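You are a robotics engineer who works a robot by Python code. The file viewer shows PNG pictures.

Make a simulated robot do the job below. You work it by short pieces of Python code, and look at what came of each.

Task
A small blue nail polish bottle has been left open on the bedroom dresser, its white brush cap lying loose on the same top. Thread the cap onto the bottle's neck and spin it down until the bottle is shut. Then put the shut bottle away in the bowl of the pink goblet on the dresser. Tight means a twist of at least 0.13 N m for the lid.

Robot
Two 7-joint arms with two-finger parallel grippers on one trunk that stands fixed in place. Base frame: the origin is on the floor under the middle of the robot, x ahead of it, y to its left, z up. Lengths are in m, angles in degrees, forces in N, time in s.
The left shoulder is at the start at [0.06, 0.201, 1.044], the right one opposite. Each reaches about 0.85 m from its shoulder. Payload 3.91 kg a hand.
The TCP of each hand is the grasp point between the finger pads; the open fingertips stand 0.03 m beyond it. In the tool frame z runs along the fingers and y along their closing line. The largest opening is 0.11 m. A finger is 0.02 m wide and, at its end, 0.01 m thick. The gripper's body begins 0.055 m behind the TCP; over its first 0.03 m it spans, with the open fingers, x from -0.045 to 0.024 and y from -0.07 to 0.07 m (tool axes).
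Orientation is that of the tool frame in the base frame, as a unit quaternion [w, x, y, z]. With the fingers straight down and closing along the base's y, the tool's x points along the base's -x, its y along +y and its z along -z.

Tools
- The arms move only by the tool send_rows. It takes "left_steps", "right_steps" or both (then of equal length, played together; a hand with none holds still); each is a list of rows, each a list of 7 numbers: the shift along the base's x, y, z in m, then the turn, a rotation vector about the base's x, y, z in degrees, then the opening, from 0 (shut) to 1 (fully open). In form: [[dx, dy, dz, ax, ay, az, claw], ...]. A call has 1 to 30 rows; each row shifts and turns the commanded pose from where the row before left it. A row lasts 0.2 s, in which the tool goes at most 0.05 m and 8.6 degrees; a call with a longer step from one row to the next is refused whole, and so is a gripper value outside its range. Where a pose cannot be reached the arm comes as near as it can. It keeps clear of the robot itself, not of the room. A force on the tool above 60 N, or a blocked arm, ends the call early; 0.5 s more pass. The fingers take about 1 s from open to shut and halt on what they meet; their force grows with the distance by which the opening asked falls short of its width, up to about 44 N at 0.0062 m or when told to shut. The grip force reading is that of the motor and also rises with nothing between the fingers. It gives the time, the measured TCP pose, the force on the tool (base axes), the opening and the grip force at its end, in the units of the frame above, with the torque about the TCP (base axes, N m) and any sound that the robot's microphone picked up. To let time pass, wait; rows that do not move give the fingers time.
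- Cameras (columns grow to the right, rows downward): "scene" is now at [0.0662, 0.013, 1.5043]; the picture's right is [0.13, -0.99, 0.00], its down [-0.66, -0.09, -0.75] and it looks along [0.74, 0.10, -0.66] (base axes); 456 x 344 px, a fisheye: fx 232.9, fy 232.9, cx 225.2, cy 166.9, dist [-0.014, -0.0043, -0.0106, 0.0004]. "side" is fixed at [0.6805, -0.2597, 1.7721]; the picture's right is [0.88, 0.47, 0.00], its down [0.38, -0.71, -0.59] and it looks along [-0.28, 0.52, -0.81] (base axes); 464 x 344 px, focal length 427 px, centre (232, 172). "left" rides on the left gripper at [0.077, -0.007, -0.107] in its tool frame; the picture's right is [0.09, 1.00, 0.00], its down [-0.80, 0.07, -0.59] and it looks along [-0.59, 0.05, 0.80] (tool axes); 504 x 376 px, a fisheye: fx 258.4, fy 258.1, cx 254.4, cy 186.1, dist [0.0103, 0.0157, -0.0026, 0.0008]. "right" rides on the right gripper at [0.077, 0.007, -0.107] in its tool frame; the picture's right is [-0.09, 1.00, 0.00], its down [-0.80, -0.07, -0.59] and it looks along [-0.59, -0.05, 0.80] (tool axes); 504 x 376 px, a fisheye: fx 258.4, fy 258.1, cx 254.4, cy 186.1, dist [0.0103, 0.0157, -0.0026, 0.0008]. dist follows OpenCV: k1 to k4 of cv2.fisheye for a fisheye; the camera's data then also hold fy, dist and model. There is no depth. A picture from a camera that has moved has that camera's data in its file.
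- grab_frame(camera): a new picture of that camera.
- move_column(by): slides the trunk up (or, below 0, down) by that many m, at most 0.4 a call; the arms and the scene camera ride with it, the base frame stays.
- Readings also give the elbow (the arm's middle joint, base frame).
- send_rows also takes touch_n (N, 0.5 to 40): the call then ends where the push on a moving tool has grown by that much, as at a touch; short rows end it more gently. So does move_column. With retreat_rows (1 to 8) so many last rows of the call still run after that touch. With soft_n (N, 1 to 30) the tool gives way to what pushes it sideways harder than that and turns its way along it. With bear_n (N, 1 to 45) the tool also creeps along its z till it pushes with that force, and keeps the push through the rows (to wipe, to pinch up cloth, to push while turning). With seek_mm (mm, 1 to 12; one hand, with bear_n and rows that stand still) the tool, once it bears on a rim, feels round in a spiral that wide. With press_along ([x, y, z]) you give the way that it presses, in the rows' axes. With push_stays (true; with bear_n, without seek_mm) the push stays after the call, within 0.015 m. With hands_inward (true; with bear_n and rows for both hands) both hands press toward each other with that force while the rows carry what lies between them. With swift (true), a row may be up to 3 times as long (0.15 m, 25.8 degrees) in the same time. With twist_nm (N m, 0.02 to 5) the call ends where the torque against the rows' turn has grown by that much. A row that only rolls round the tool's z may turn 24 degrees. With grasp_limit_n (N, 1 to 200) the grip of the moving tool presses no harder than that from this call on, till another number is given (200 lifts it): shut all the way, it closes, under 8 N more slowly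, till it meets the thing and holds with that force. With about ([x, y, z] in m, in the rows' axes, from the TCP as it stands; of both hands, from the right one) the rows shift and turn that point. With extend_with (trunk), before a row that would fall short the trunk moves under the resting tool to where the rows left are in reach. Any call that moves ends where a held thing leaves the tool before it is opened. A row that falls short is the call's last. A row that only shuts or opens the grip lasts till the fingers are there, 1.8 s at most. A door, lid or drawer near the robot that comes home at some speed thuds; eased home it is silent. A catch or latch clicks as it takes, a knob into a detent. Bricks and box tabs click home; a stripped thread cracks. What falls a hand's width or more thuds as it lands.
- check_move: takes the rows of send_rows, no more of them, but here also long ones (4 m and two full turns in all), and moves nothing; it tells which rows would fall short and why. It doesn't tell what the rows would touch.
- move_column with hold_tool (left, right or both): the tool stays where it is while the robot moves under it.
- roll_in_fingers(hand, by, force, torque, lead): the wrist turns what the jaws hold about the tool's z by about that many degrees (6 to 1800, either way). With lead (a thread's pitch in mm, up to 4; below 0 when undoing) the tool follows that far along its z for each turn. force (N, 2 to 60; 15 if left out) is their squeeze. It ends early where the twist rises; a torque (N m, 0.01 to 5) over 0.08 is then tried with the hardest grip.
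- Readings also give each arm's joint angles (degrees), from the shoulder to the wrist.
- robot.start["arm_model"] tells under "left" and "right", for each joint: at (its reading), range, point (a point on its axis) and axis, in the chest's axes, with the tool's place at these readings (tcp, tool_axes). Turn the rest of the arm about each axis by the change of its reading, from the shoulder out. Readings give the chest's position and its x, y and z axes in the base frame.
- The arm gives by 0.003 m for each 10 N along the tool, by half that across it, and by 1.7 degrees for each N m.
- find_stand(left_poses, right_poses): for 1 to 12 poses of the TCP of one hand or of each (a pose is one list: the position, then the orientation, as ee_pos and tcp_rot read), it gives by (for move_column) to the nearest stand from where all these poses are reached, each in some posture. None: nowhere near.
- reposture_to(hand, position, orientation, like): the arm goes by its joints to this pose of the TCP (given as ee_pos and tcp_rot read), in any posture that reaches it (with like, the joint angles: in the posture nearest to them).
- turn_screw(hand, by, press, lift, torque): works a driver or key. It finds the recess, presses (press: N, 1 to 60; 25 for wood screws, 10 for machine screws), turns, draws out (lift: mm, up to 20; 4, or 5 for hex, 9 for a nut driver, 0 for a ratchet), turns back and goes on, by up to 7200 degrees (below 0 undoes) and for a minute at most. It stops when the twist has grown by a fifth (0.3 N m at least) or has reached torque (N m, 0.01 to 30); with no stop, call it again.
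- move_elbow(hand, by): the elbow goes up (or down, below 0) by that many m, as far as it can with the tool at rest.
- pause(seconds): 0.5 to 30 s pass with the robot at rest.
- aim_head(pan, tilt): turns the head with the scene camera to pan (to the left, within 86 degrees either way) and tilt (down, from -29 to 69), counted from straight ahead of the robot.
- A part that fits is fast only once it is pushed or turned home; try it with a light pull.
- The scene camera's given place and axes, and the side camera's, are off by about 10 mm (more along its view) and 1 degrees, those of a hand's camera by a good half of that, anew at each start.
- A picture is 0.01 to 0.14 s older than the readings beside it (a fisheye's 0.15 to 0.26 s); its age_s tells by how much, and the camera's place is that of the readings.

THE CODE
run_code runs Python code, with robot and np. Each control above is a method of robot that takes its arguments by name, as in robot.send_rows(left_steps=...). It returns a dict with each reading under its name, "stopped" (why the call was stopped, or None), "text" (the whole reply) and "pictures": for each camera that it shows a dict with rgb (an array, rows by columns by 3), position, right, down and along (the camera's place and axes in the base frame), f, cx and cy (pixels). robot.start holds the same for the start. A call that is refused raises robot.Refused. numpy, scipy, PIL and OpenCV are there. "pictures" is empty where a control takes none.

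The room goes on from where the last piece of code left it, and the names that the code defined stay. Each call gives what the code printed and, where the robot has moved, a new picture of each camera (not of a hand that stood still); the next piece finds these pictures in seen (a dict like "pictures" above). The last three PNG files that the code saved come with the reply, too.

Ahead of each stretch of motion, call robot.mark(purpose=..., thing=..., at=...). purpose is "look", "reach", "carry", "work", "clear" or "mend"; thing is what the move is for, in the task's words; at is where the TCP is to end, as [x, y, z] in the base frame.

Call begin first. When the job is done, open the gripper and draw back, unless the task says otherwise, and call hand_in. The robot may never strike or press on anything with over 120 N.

Request:
begin()

```text
The code runs in /workdir/runs/start0.
clock: 0.0
left_ee_pos: [0.4049, 0.3212, 1.2189]
left_tcp_rot: [0.0, 0.001, 1.0, -0.002]
left_contact_force: [0.2, -0.2, 0.1]
left_moment: [-0.03, -0.01, 0.03]
left_opening: 0.1101
left_grip_force: 0.1
left_joint angles: [0.4, 6.5, 3.9, 71.7, -20.8, 102.2, -1.0]
left_elbow: [0.0976, 0.3174, 1.3588]
right_ee_pos: [0.303, -0.0611, 1.302]
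right_tcp_rot: [0.0, -0.001, 1.0, 0.0]
right_contact_force: [-0.3, -0.8, -0.8]
right_moment: [0.03, 0.0, 0.01]
right_opening: 0.11
right_grip_force: 0.0
right_joint angles: [-65.4, 12.5, -19.9, 67.8, -10.7, 114.5, 42.1]
right_elbow: [0.0904, -0.2509, 1.3756]
trunk travel left (down, up): [-0.488, 0.102]
chest position: [0.0015, 0.0011, 1.0438]
chest axes: [[1.0, 0.0, -0.0012], [0.0, 1.0, -0.0005], [0.0012, 0.0005, 1.0]]
head pan, tilt: [7.4, 41.6]
at 0 s; pictures: scene, right, left, side
```

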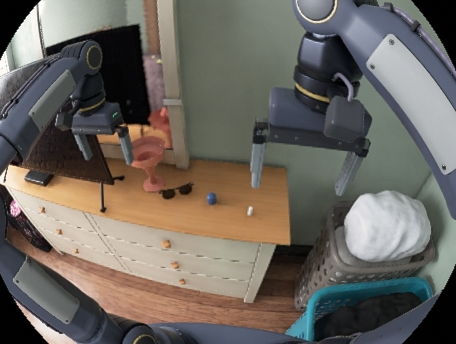

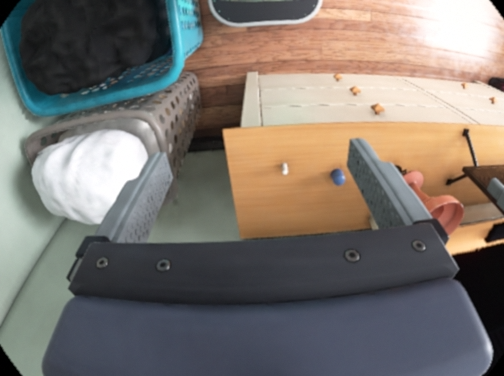

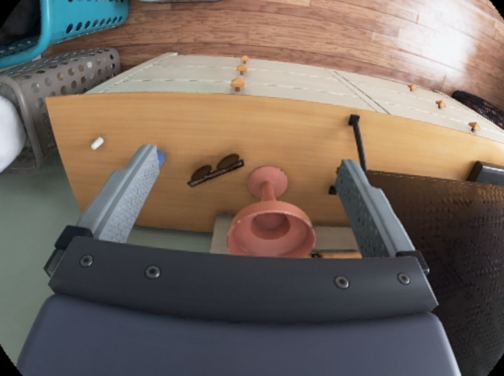

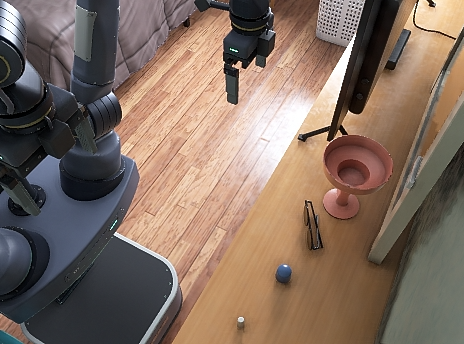

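```python
import cv2
from PIL import Image
print(robot.start.keys())
P=robot.start['pictures']
for k,p in P.items():
    print(k,{a:(b if a!='rgb' else b.shape) for a,b in p.items()})
print(robot.start['arm_model'])
def crop(p,x0,y0,x1,y1,s=8,name='c.png',grid=10):
    im=Image.fromarray(p['rgb']).crop((x0,y0,x1,y1)).resize(((x1-x0)*s,(y1-y0)*s),Image.BICUBIC)
    a=np.array(im).copy()
    if grid:
        for x in range((x0//grid+1)*grid,x1,grid):
            X=int((x-x0+.5)*s); cv2.line(a,(X,0),(X,8),(255,255,0),1); cv2.putText(a,str(x),(X-10,20),0,0.35,(255,255,0),1)
        for y in range((y0//grid+1)*grid,y1,grid):
            Y=int((y-y0+.5)*s); cv2.line(a,(0,Y),(8,Y),(255,255,0),1); cv2.putText(a,str(y),(10,Y+4),0,0.35,(255,255,0),1)
    Image.fromarray(a).save(name)
crop(P['scene'],120,120,300,250,6,'a.png')
crop(P['side'],210,120,410,344,5,'b.png')
crop(P['right'],250,130,400,230,7,'c.png')
```

```text
dict_keys(['stopped', 'text', 'clock', 'left_ee_pos', 'left_tcp_rot', 'left_contact_force', 'left_moment', 'left_opening', 'left_grip_force', 'left_joint angles', 'left_elbow', 'right_ee_pos', 'right_tcp_rot', 'right_contact_force', 'right_moment', 'right_opening', 'right_grip_force', 'right_joint angles', 'right_elbow', 'trunk travel left (down, up)', 'chest position', 'chest axes', 'head pan, tilt', 'pictures', 'arm_model'])
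scene {'position': array([0.0662, 0.013 , 1.5043]), 'right': array([ 1.286e-01, -9.917e-01,  4.000e-04]), 'down': array([-0.6589, -0.0857, -0.7474]), 'along': array([ 0.7412,  0.0958, -0.6644]), 'f': 232.9, 'cx': 225.2, 'cy': 166.9, 'fy': 232.9, 'dist': array([-0.014 , -0.0043, -0.0106,  0.0004]), 'model': 'fisheye', 'age_s': 0.245, 'rgb': (344, 456, 3)}
right {'position': array([ 0.2253, -0.0541,  1.4077]), 'right': array([8.770e-02, 9.961e-01, 3.000e-04]), 'down': array([ 0.8023, -0.0708,  0.5927]), 'along': array([ 0.5905, -0.0518, -0.8054]), 'f': 258.4, 'cx': 254.4, 'cy': 186.1, 'fy': 258.1, 'dist': array([ 0.0103,  0.0157, -0.0026,  0.0008]), 'model': 'fisheye', 'age_s': 0.197, 'rgb': (376, 504, 3)}
left {'position': array([0.3273, 0.3155, 1.3277]), 'right': array([-0.086 ,  0.9963, -0.0019]), 'down': array([0.8012, 0.0702, 0.5942]), 'along': array([ 0.5922,  0.0495, -0.8043]), 'f': 258.4, 'cx': 254.4, 'cy': 186.1, 'fy': 258.1, 'dist': array([ 0.0103,  0.0157, -0.0026,  0.0008]), 'model': 'fisheye', 'age_s': 0.154, 'rgb': (376, 504, 3)}
side {'position': array([ 0.6805, -0.2597,  1.7721]), 'right': array([0.8825, 0.4703, 0.    ]), 'down': array([ 0.379 , -0.7112, -0.592 ]), 'along': array([-0.2784,  0.5225, -0.8059]), 'f': 426.6, 'cx': 232.0, 'cy': 172.0, 'age_s': 0.096, 'rgb': (344, 464, 3)}
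{'left': {'at': [0.4, 6.5, 3.9, 71.68, -20.83, 102.21, -0.97], 'range': [[-129.0, 129.0], [-84.0, 118.0], [-147.0, 147.0], [2.0, 152.0], [-164.0, 164.0], [-115.0, 115.0], [-172.0, 172.0]], 'point': [[0.059, 0.1457, -0.1508], [0.0588, 0.2008, 0.0004], [0.0702, 0.2354, 0.095], [0.0967, 0.3161, 0.3159], [0.1942, 0.3177, 0.3372], [0.4015, 0.3211, 0.3825], [0.4016, 0.3209, 0.3125]], 'axis': [[-0.0011, 0.3424, 0.9396], [-0.0066, 0.9395, -0.3424], [-0.1121, -0.3409, -0.9334], [0.0611, 0.9352, -0.3489], [-0.9768, -0.0159, -0.2136], [-0.016, 0.9999, -0.0016], [-0.0022, 0.0016, 1.0]], 'slides': [False, False, False, False, False, False, False], 'tcp': [0.4019, 0.3207, 0.1775], 'tool_axes': [[-1.0, 0.001, -0.0022], [0.001, 1.0, -0.0016], [0.0022, -0.0016, -1.0]]}, 'right': {'at': [-65.38, 12.46, -19.94, 67.84, -10.73, 114.48, 42.06], 'range': [[-129.0, 129.0], [-84.0, 118.0], [-147.0, 147.0], [2.0, 152.0], [-164.0, 164.0], [-115.0, 115.0], [-172.0, 172.0]], 'point': [[0.059, -0.1467, -0.151], [0.0588, -0.202, 0.0002], [0.0678, -0.2173, 0.1], [0.0888, -0.2531, 0.333], [0.1561, -0.1922, 0.3745], [0.2993, -0.0628, 0.4627], [0.2994, -0.0628, 0.3927]], 'axis': [[0.0011, 0.3434, -0.9392], [-0.9093, 0.3913, 0.142], [0.0887, -0.1512, 0.9845], [-0.716, 0.6775, 0.1685], [0.6748, 0.6097, 0.4159], [-0.6701, 0.7423, -0.0009], [0.0018, 0.0005, -1.0]], 'slides': [False, False, False, False, False, False, False], 'tcp': [0.2997, -0.0627, 0.2577], 'tool_axes': [[-1.0, -0.0003, -0.0018], [-0.0003, 1.0, 0.0005], [0.0018, 0.0005, -1.0]]}}
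at 0 s; pictures: a.png, b.png, c.png
```

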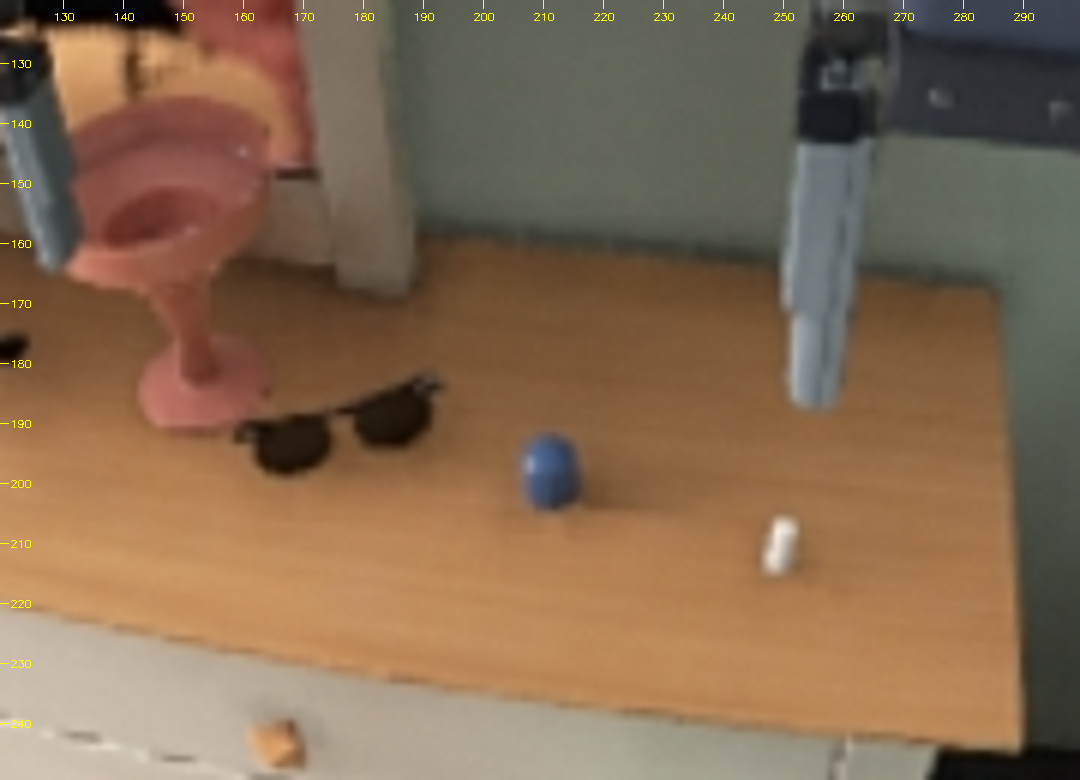

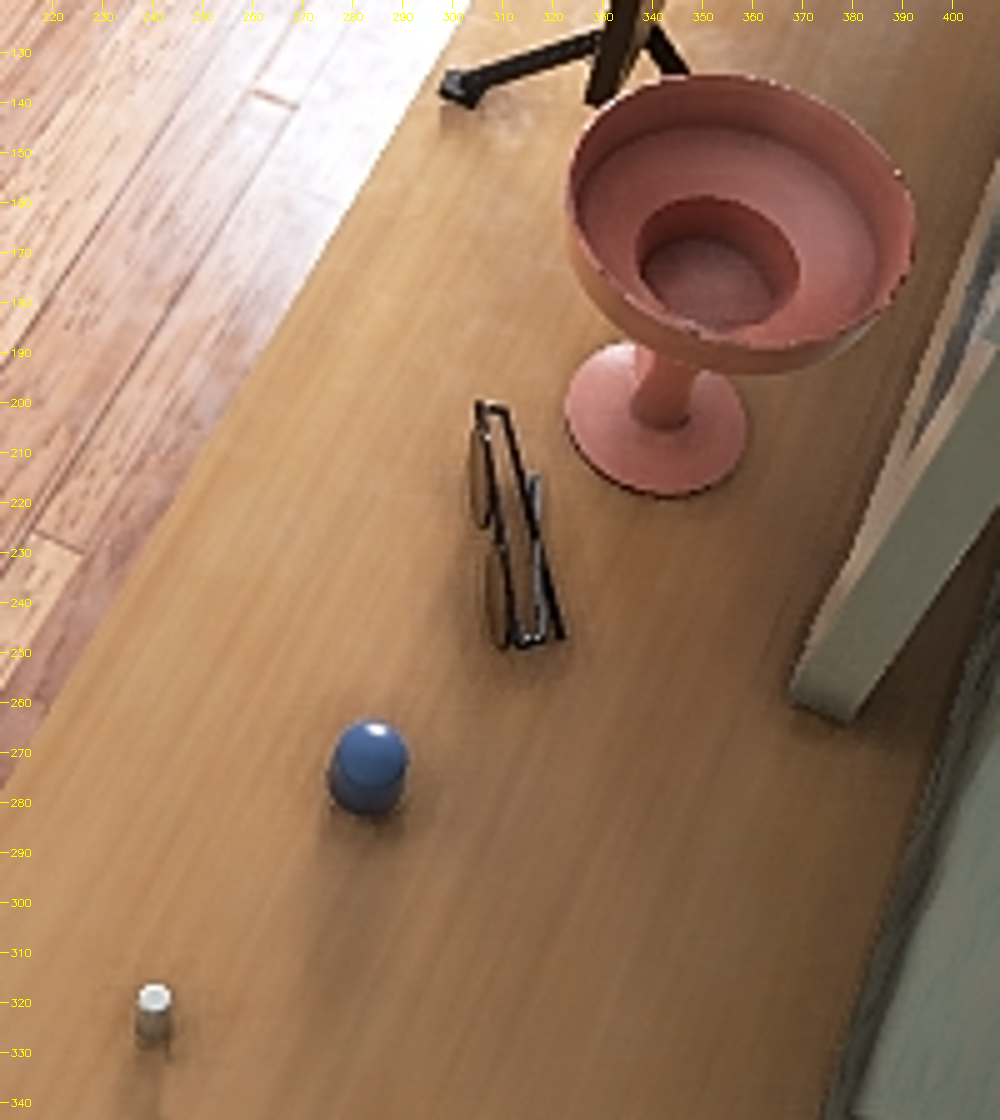

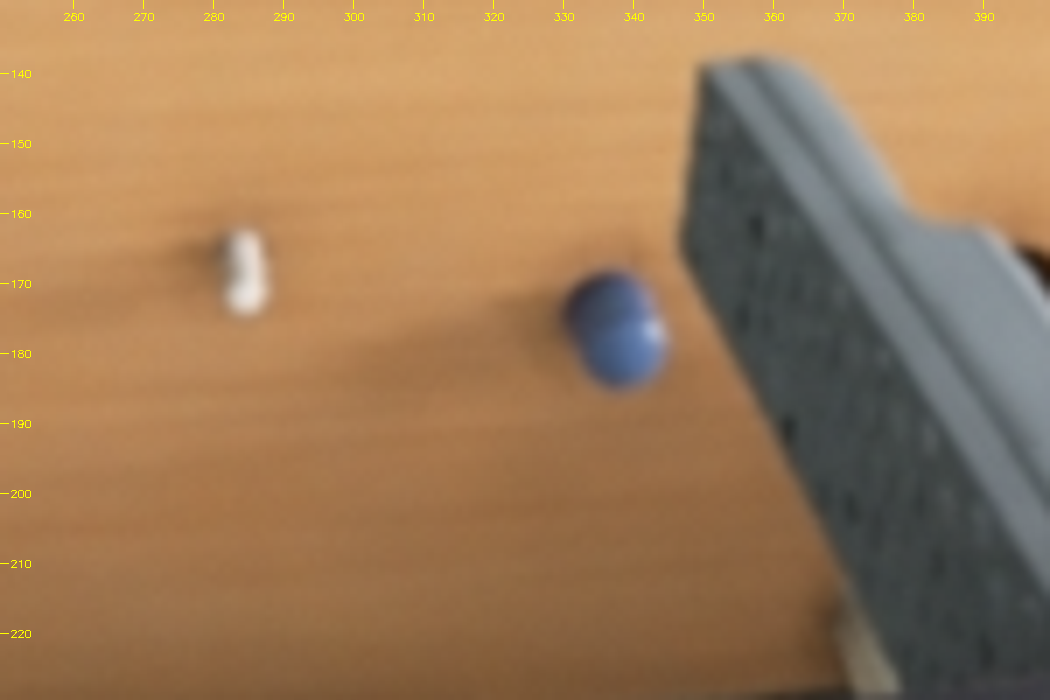

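```python
def ray(p,u,v):
    x=(u-p['cx'])/p['f']; y=(v-p['cy'])/p.get('fy',p['f'])
    if p.get('model')=='fisheye':
        td=np.hypot(x,y); k=p['dist']; t=td
        for i in range(30):
            t=td/(1+k[0]*t**2+k[1]*t**4+k[2]*t**6+k[3]*t**8)
        s=np.sin(t)/max(td,1e-9); d=np.array([x*s,y*s,np.cos(t)])
    else:
        d=np.array([x,y,1.]); d/=np.linalg.norm(d)
    w=d[0]*np.array(p['right'])+d[1]*np.array(p['down'])+d[2]*np.array(p['along'])
    return np.array(p['position'],float),w/np.linalg.norm(w)
def proj(p,X):
    d=np.array(X,float)-p['position']; c=np.array([d@p['right'],d@p['down'],d@p['along']])
    if p.get('model')=='fisheye':
        r=np.hypot(c[0],c[1]); t=np.arctan2(r,c[2]); k=p['dist']
        td=t*(1+k[0]*t**2+k[1]*t**4+k[2]*t**6+k[3]*t**8)
        x,y=c[:2]*td/max(r,1e-12)
    else: x,y=c[:2]/c[2]
    return np.array([p['cx']+p['f']*x,p['cy']+p.get('fy',p['f'])*y])
def tri(obs):
    A=np.zeros((3,3));b=np.zeros(3);R=[]
    for p,u,v in obs:
        o,d=ray(p,u,v);M=np.eye(3)-np.outer(d,d);A+=M;b+=M@o;R.append((o,M))
    X=np.linalg.solve(A,b)
    return X,[round(float(np.linalg.norm(M@(X-o))),4) for o,M in R]
def onz(p,u,v,z):
    o,d=ray(p,u,v);return o+d*(z-o[2])/d[2]
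np.set_printoptions(precision=4,suppress=True)
print('cap',tri([(P['scene'],249.5,210.3),(P['side'],240.2,322),(P['right'],284.7,168.3),(P['left'],97,144)]))
print('bottle',tri([(P['scene'],211.2,198),(P['side'],283,273),(P['right'],337.3,176.5)]))
print('gob foot',tri([(P['scene'],153.3,183.3),(P['side'],341,203),(P['left'],268,182)]))
print('corner',tri([(P['scene'],289.6,244.3),(P['right'],222.5,128.5),(P['left'],46.5,97.5)]))
print('gob rim',tri([(P['scene'],146,149),(P['side'],357.5,162),(P['left'],271,233)]))
crop(P['left'],70,110,190,200,8,'a.png')
crop(P['left'],180,130,380,270,5,'b.png')
G=[robot.grab_frame(camera='side') for i in range(8)]
print(G[0].keys(), G[0]['text'])
av=np.mean([g['pictures']['side']['rgb'] for g in G],0).astype(np.uint8)
q=dict(P['side']);q['rgb']=av
crop(q,225,250,305,340,11,'c.png')
```

```text
cap (array([ 0.5685, -0.0092,  0.8733]), [0.0073, 0.0019, 0.0009, 0.0075])
bottle (array([0.6022, 0.1302, 0.8723]), [0.0034, 0.0008, 0.0041])
gob foot (array([0.653 , 0.375 , 0.8615]), [0.0039, 0.0007, 0.0036])
corner (array([ 0.4632, -0.152 ,  0.8425]), [0.0083, 0.0011, 0.0083])
gob rim (array([0.6531, 0.3728, 1.0267]), [0.0032, 0.0042, 0.0057])
dict_keys(['stopped', 'text', 'taken', 'pictures']) taken
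at 0 s; pictures: a.png, b.png, c.png
```

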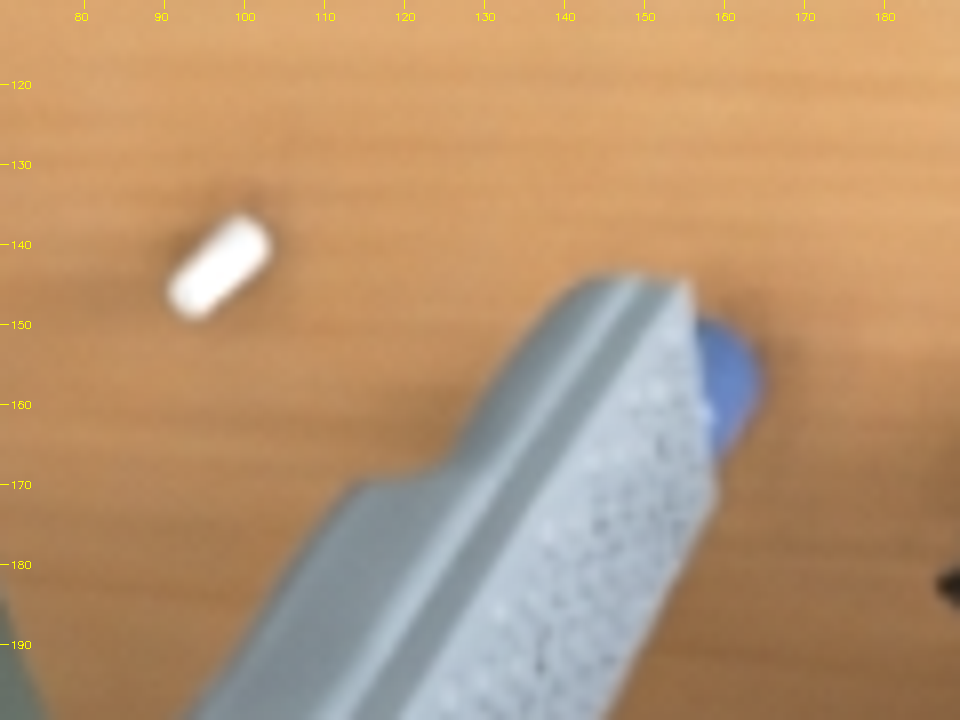

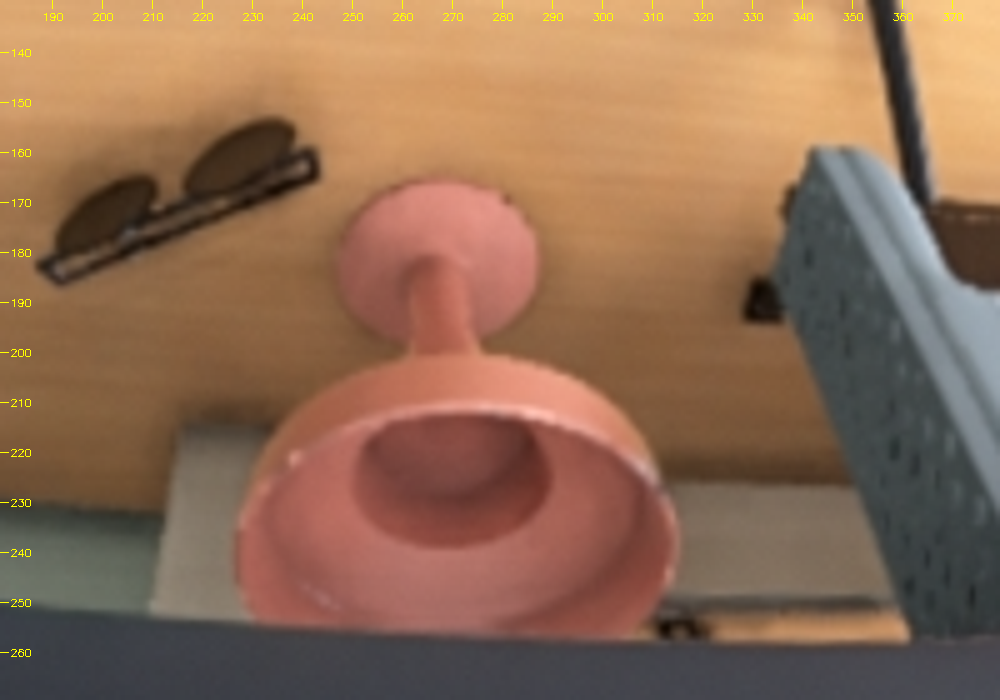

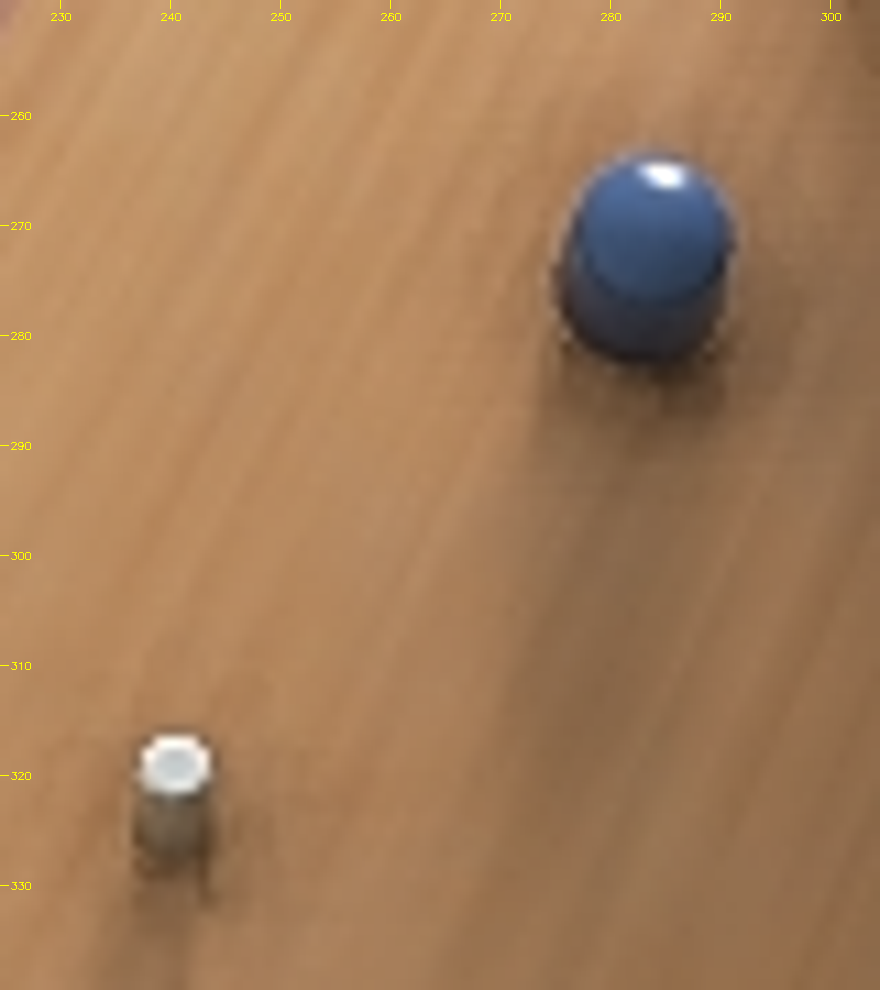

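```python
crop(P['scene'],235,0,400,205,5,'a.png')
crop(P['side'],190,0,310,120,8,'b.png')
crop(P['side'],0,0,160,230,4,'c.png')
zt=0.852
for u,v in [(120,221),(180,232.5),(230,238.5),(289.6,244.3)]: print('scene edge',onz(P['scene'],u,v,zt))
for u,v in [(210,277),(250,211),(302,120)]: print('side edge',onz(P['side'],u,v,zt))
for u,v in [(46.5,97.5),(150,93),(250,96),(400,121)]: print('left edge',onz(P['left'],u,v,zt))
for u,v in [(222.5,128.5),(300,123.5),(400,122)]: print('right edge',onz(P['right'],u,v,zt))
print('glasses',onz(P['side'],305,200,zt+.03),onz(P['side'],322,247,zt+.03),onz(P['side'],309,249,zt+.01))
print('mirror post',onz(P['side'],368,260,zt),onz(P['side'],379,264,zt),onz(P['scene'],176,168,zt),onz(P['scene'],187,168.5,zt))
print('tv foot',onz(P['side'],300,138,zt), onz(P['scene'],103,211,zt))
print('tv corner',tri([(P['side'],329,140),(P['scene'],114,184)]))
```

```text
scene edge [0.4539 0.4453 0.852 ]
scene edge [0.4511 0.2132 0.852 ]
scene edge [0.4526 0.0473 0.852 ]
scene edge [ 0.4482 -0.1471  0.852 ]
side edge [0.4575 0.0528 0.852 ]
side edge [0.4596 0.251  0.852 ]
side edge [0.455 0.601 0.852]
left edge [ 0.4682 -0.1496  0.852 ]
left edge [0.4696 0.1219 0.852 ]
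left edge [0.4684 0.3184 0.852 ]
left edge [0.4765 0.6418 0.852 ]
right edge [ 0.4596 -0.1494  0.852 ]
right edge [0.462  0.0315 0.852 ]
right edge [0.465  0.2932 0.852 ]
glasses [0.5725 0.3265 0.882 ] [0.6555 0.2261 0.882 ] [0.6299 0.2179 0.862 ]
mirror post [0.7609 0.2615 0.852 ] [0.7864 0.2638 0.852 ] [0.7599 0.3139 0.852 ] [0.763  0.2657 0.852 ]
tv foot [0.4768 0.5336 0.852 ] [0.4817 0.5381 0.852 ]
tv corner (array([0.5626, 0.4972, 0.9264]), [0.001, 0.001])
at 0 s; pictures: a.png, b.png, c.png
```

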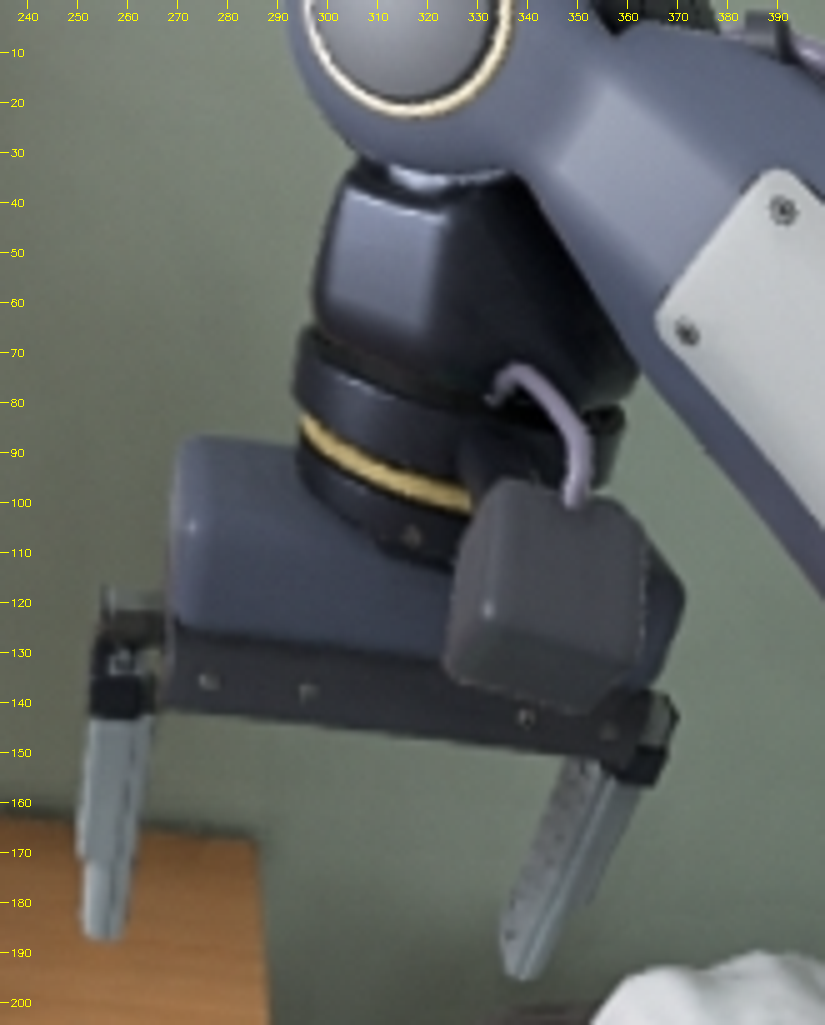

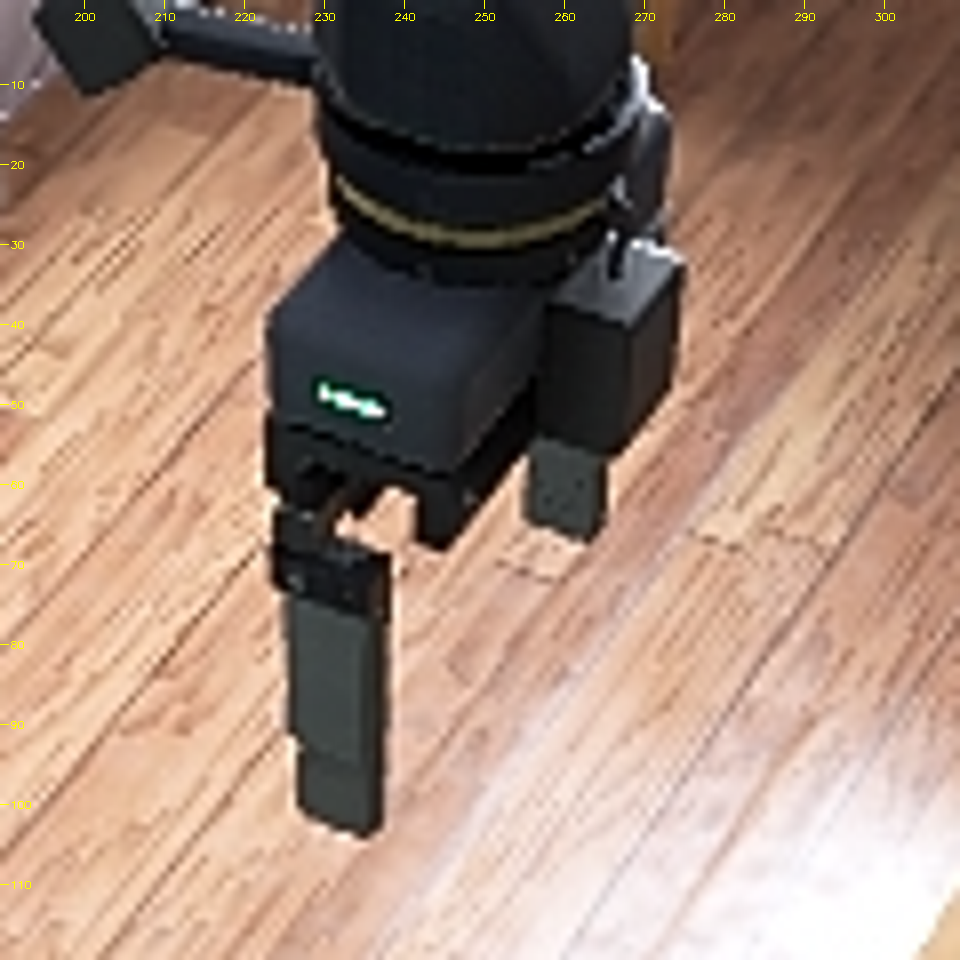

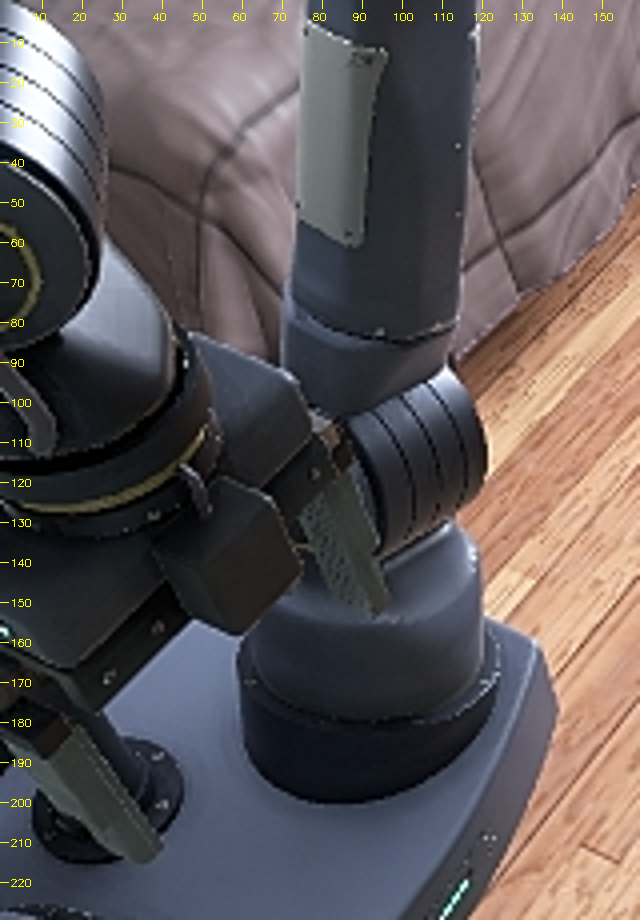

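```python
from scipy.spatial.transform import Rotation as Rot, Slerp
def Rq(q): return Rot.from_quat([q[1],q[2],q[3],q[0]])
def qR(R): q=R.as_quat(); return [float(q[3]),float(q[0]),float(q[1]),float(q[2])]
def ori(yaw,pitch=90):
    a,t=np.radians([yaw,pitch]); z=np.array([np.cos(t)*np.cos(a),np.cos(t)*np.sin(a),-np.sin(t)]); y=np.array([-np.sin(a),np.cos(a),0])
    return Rot.from_matrix(np.c_[np.cross(y,z),y,z])
S=dict(robot.start)
def upd(r):
    for k,v in r.items():
        if k not in('pictures',): S[k]=v
    return r
def pose(h): return np.array(S[h+'_ee_pos'],float),Rq(S[h+'_tcp_rot'])
def path(p0,R0,p1,R1,c0,c1,n=None,vmax=0.04,wmax=7.5,via=None):
    p0=np.array(p0,float);p1=np.array(p1,float)
    rv=(R1*R0.inv()).as_rotvec(degrees=True)
    def pt(s):
        if via is None: return p0+(p1-p0)*s
        return (1-s)**2*p0+2*s*(1-s)*np.array(via)+s*s*p1
    def mk(n):
        t=np.arange(n+1)/n; s=0.5*t+0.5*(3*t**2-2*t**3)
        return [[*(pt(s[i+1])-pt(s[i])),*(rv*(s[i+1]-s[i])),c0+(c1-c0)*s[i+1]] for i in range(n)]
    if n is None:
        for n in range(1,31):
            r=np.array(mk(n))
            if np.linalg.norm(r[:,:3],axis=1).max()<=vmax and np.linalg.norm(r[:,3:6],axis=1).max()<=wmax: break
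    return [[float(x) for x in r] for r in mk(n)]
def pl(p,R): return [*map(float,p),*qR(R)]
print(robot.find_stand(left_poses=[pl([0.5685,-0.009,0.885],ori(-45)),pl([0.602,0.13,0.93],ori(-45)),pl([0.653,0.374,1.03],ori(0)),pl([0.653,0.374,1.13],ori(0))],
   right_poses=[pl([0.40,-0.02,0.97],ori(35,40)),pl([0.59,0.122,0.88],ori(35,35))])['text'])
print(robot.find_stand(left_poses=[pl([0.5685,-0.009,0.885],ori(-45)),pl([0.602,0.13,0.93],ori(-45))])['text'])
L=path(*pose('left'),[0.53,0.07,1.03],ori(-40),1,0.5,n=14)
Rr=path(*pose('right'),[0.40,-0.06,0.99],ori(40,40),1,0.7,n=14)
print(np.abs(np.array(Rr)).max(0))
print(robot.check_move(left_steps=L,right_steps=Rr)['text'])
```

```text
by: None
by: 0.0
[0.0086 0.0001 0.0277 1.5544 4.2574 3.3151 0.9871]
every row is in reach
at 0 s; pictures: scene, side
```

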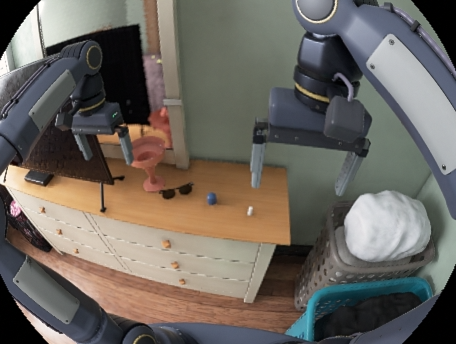

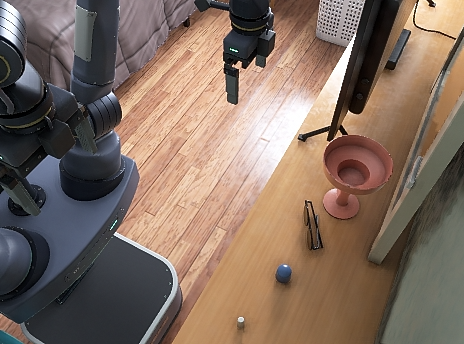

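```python
for nm,p,R in [('gob1.00',[0.653,0.374,1.00],ori(0)),('gob1.03',[0.653,0.374,1.03],ori(0)),('gob1.06',[0.653,0.374,1.06],ori(0)),('gob1.10',[0.653,0.374,1.10],ori(0)),('gob1.13',[0.653,0.374,1.13],ori(0)),('gob1.13t',[0.653,0.374,1.13],ori(15,80))]:
    print(nm,robot.find_stand(left_poses=[pl(p,R)])['text'])
for yaw in (10,25,35,45,60):
    print(yaw,robot.find_stand(right_poses=[pl([0.59,0.122,0.88],ori(yaw,35))])['text'],robot.find_stand(right_poses=[pl([0.40,-0.02,0.97],ori(yaw,40))])['text'])
def one(h,p,R,c=0.5):
    p0,R0=pose(h); return [*map(float,np.array(p)-p0),*map(float,(R*R0.inv()).as_rotvec(degrees=True)),c]
def seq(h,poses):
    p0,R0=pose(h); out=[]
    for p,R,c in poses:
        out.append([*map(float,np.array(p)-p0),*map(float,(R*R0.inv()).as_rotvec(degrees=True)),c]); p0=np.array(p);R0=R
    return out
for yaw in (25,40,55):
  z=ori(yaw,35).as_matrix()[:,2]; B=np.array([0.602,0.13,0.874])
  for lz in (0.93,):
    Lr=seq('left',[([0.53,0.07,1.03],ori(-40),.5),([0.5685,-0.009,0.885],ori(-45),.3),([0.602,0.13,0.96],ori(-45),.13),([0.602,0.13,lz],ori(-45),.13),([0.602,0.13,lz],ori(-90),.13),([0.602,0.13,lz],ori(-135),.13),([0.602,0.13,lz],ori(-180),.13)])
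    Rr=seq('right',[([0.40,-0.06,0.99],ori(40,40),.7),([0.40,-0.06,0.99],ori(40,40),.7),(B-0.1*z,ori(yaw,35),.6)]+[(B-0.015*z,ori(yaw,35),.3)]*4)
    print(yaw,lz,robot.check_move(left_steps=Lr,right_steps=Rr)['text'])
```

```text
gob1.00 by: None
gob1.03 by: None
gob1.06 by: None
gob1.10 by: None
gob1.13 by: None
gob1.13t by: 0.1
10 by: 0.0 by: 0.0
25 by: 0.0 by: 0.0
35 by: 0.0 by: 0.0
45 by: 0.0 by: 0.0
60 by: 0.0 by: 0.0
25 0.93 every row is in reach
40 0.93 every row is in reach
55 0.93 every row is in reach
at 0 s; pictures: scene, side
```

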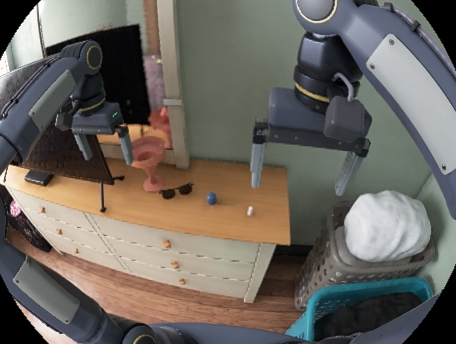

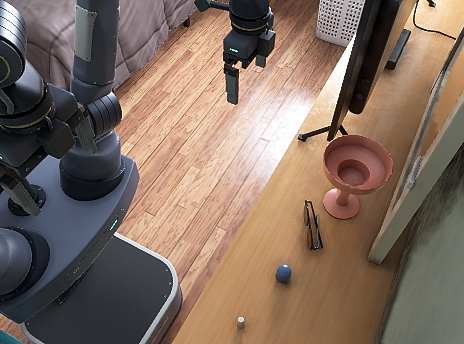

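```python
HIST=[]
def rec(r,tag):
    upd(r); HIST.append(dict(tag=tag,S=dict(S),pics=r.get('pictures',{})))
    print(r['text']); return r
HIST.append(dict(tag='start',S=dict(robot.start),pics=P))
L=path(*pose('left'),[0.53,0.06,1.01],ori(-40),1,0.5,n=14)
Rr=path(*pose('right'),[0.40,-0.06,0.99],ori(40,40),1,0.7,n=14)
robot.mark(purpose='reach',thing='white brush cap',at=[0.53,0.06,1.01])
r=rec(robot.send_rows(left_steps=L,right_steps=Rr),'pre1')
def snap(cams=('left','right','side','scene'),n=4):
    out={}
    for c in cams:
        g=[robot.grab_frame(camera=c)['pictures'][c] for i in range(n)]
        p=dict(g[-1]); p['rgb']=np.mean([x['rgb'] for x in g],0).round().astype(np.uint8); out[c]=p
    HIST[-1]['pics']=dict(HIST[-1]['pics'],**out)
    return out
Q1=snap()
def cropat(p,X,w=40,s=10,name='c.png',h=None,grid=10):
    u,v=proj(p,X).round().astype(int); h=h or w; crop(p,u-w,v-h,u+w,v+h,s,name,grid)
cropat(Q1['left'],[0.602,0.13,0.875],45,10,'a.png')
cropat(Q1['left'],[0.5685,-0.009,0.87],45,10,'b.png')
crop(Q1['right'],100,150,400,300,4,'c.png')
```

```text
clock: 4.2
left_ee_pos: [0.5286, 0.0602, 1.0103]
left_tcp_rot: [-0.002, 0.342, 0.94, 0.001]
left_contact_force: [0.1, -0.9, -0.6]
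left_moment: [-0.03, 0.0, 0.02]
left_opening: 0.0549
left_grip_force: 0.1
left_joint angles: [-14.7, 42.3, 13.0, 74.6, -28.0, 74.9, -4.9]
left_elbow: [0.2815, 0.233, 1.2977]
right_ee_pos: [0.3982, -0.0596, 0.988]
right_tcp_rot: [0.397, -0.31, 0.851, 0.145]
right_contact_force: [0.1, 0.4, 0.1]
right_moment: [-0.01, -0.02, 0.0]
right_opening: 0.0768
right_grip_force: 0.0
right_joint angles: [-15.7, 12.4, 1.0, 138.3, -19.7, -10.6, -9.7]
right_elbow: [0.1317, -0.2944, 1.3596]
left joints allow a turn about the tool's z of: [180.0, -230.0]
right joints allow a turn about the tool's z of: [320.0, -240.0]
trunk travel left (down, up): [-0.488, 0.102]
chest position: [0.0027, -0.0002, 1.0436]
chest axes: [[1.0, 0.0, -0.0017], [0.0, 1.0, 0.0002], [0.0017, -0.0002, 1.0]]
head pan, tilt: [7.4, 41.6]
at 4 s; pictures: scene, right, left, side, a.png, b.png, c.png
```

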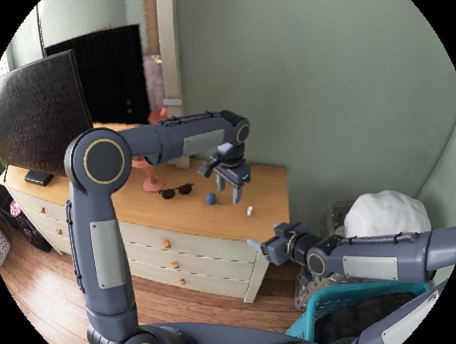

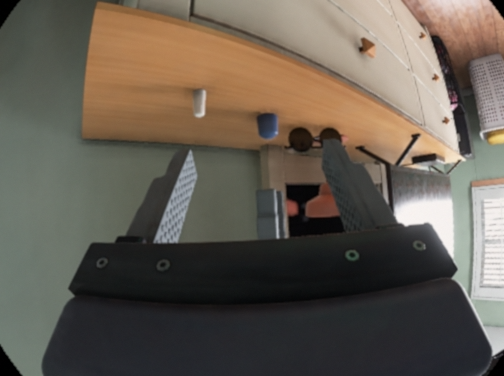

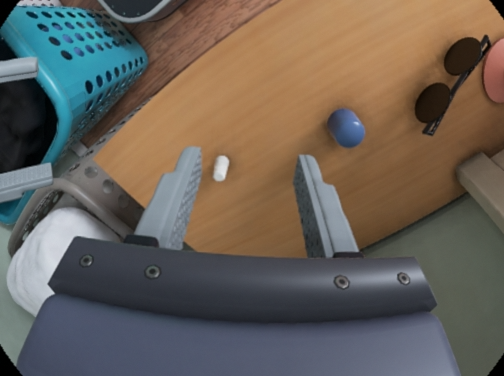

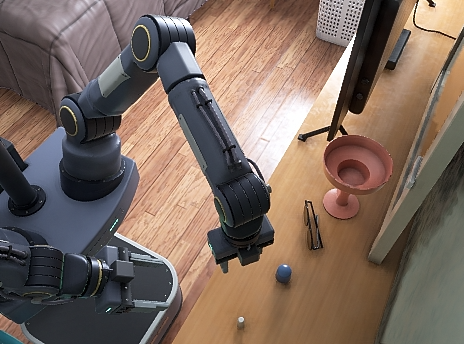

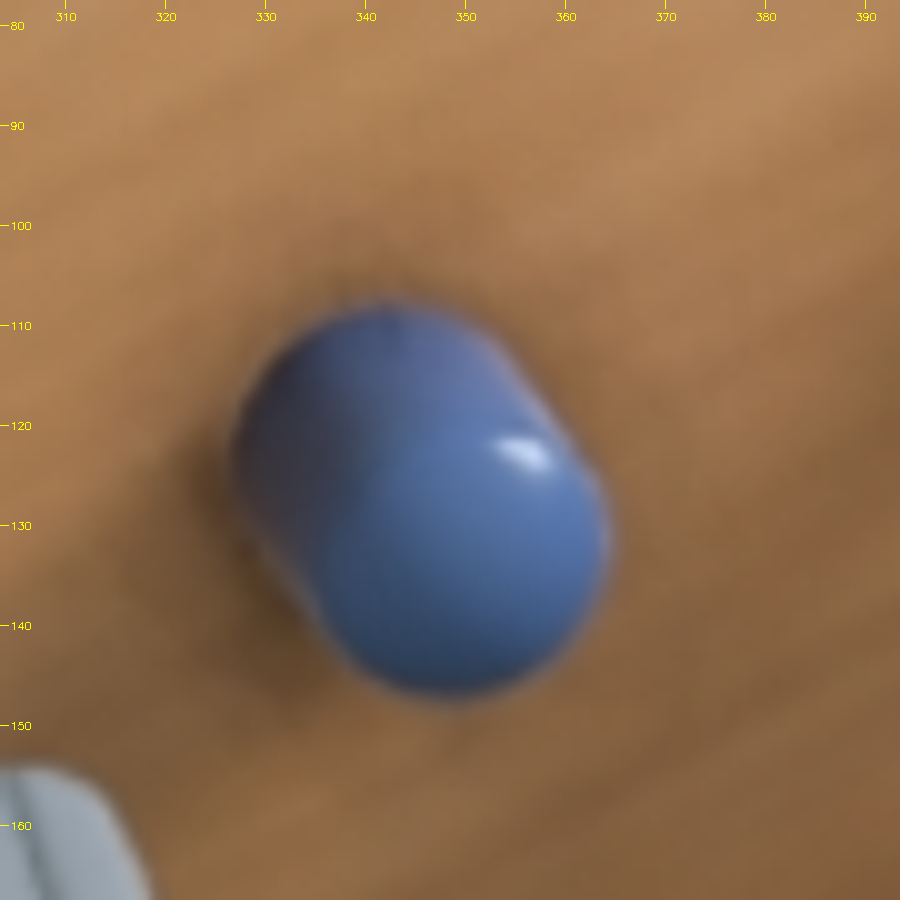

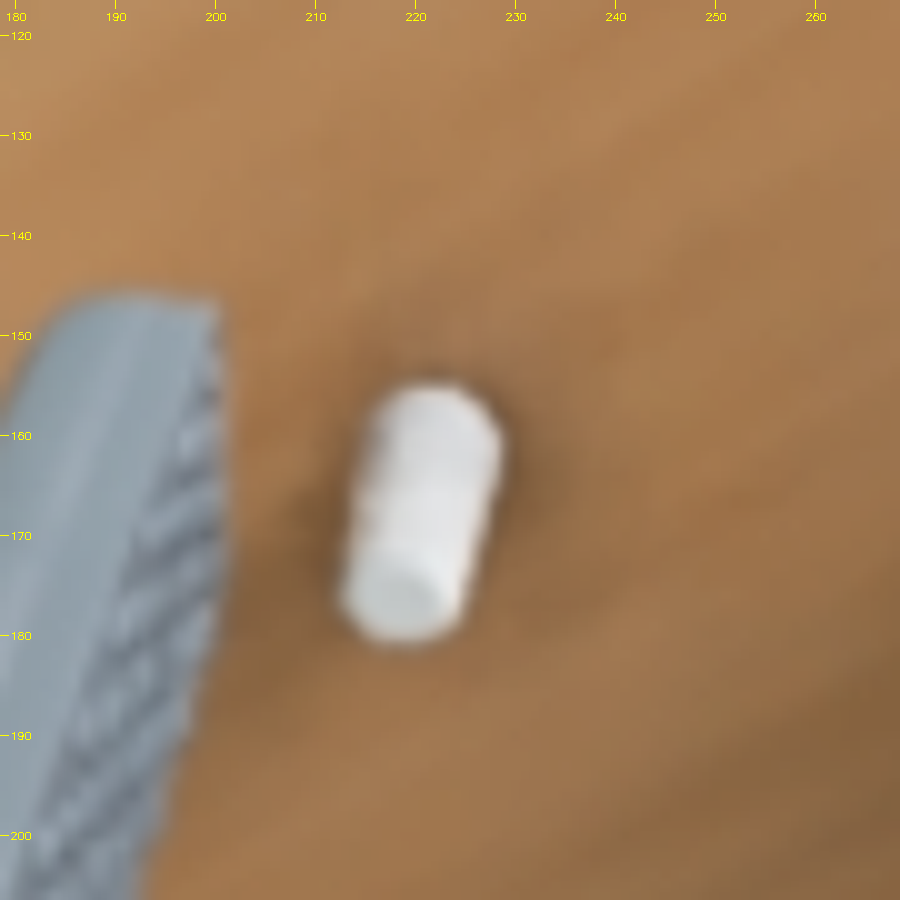

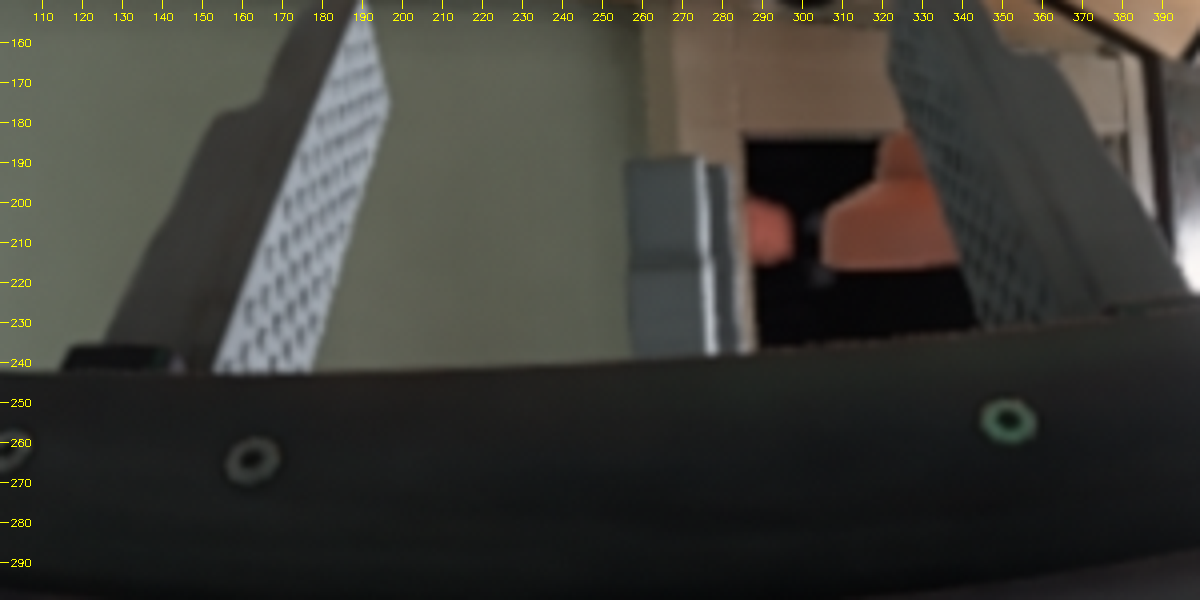

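```python
crop(Q1['right'],180,75,300,150,10,'a.png')
crop(Q1['right'],250,103,286,148,22,'b.png',grid=5)
crop(Q1['right'],184,82,216,126,22,'c.png',grid=5)
for k in ('left','right'):
    p=Q1[k]; X,R=pose(k)
    print(k,R.inv().apply(p['position']-X),R.inv().apply(p['right']),R.inv().apply(p['down']),R.inv().apply(p['along']))
    p=P[k]; X=np.array(robot.start[k+'_ee_pos']);R=Rq(robot.start[k+'_tcp_rot'])
    print(k,R.inv().apply(p['position']-X),R.inv().apply(p['right']),R.inv().apply(p['down']),R.inv().apply(p['along']))
print(S['left_tcp_rot'],S['left_ee_pos'])
```

```text
left [ 0.0774 -0.0077 -0.1076] [ 0.0873  0.9961 -0.0029] [-0.7997  0.0683 -0.5966] [-0.5941  0.0545  0.8026]
left [ 0.0776 -0.0063 -0.1088] [ 0.088   0.9961 -0.0021] [-0.8011  0.0694 -0.5945] [-0.5921  0.0539  0.8041]
right [ 0.0781  0.0071 -0.1069] [-0.088   0.9961  0.0012] [-0.8018 -0.0701 -0.5935] [-0.591  -0.0532  0.8049]
right [ 0.0777  0.0072 -0.1057] [-0.0897  0.9959 -0.0003] [-0.8022 -0.0724 -0.5927] [-0.5904 -0.053   0.8054]
[-0.002, 0.342, 0.94, 0.001] [0.5286, 0.0602, 1.0103]
at 4 s; pictures: a.png, b.png, c.png
```

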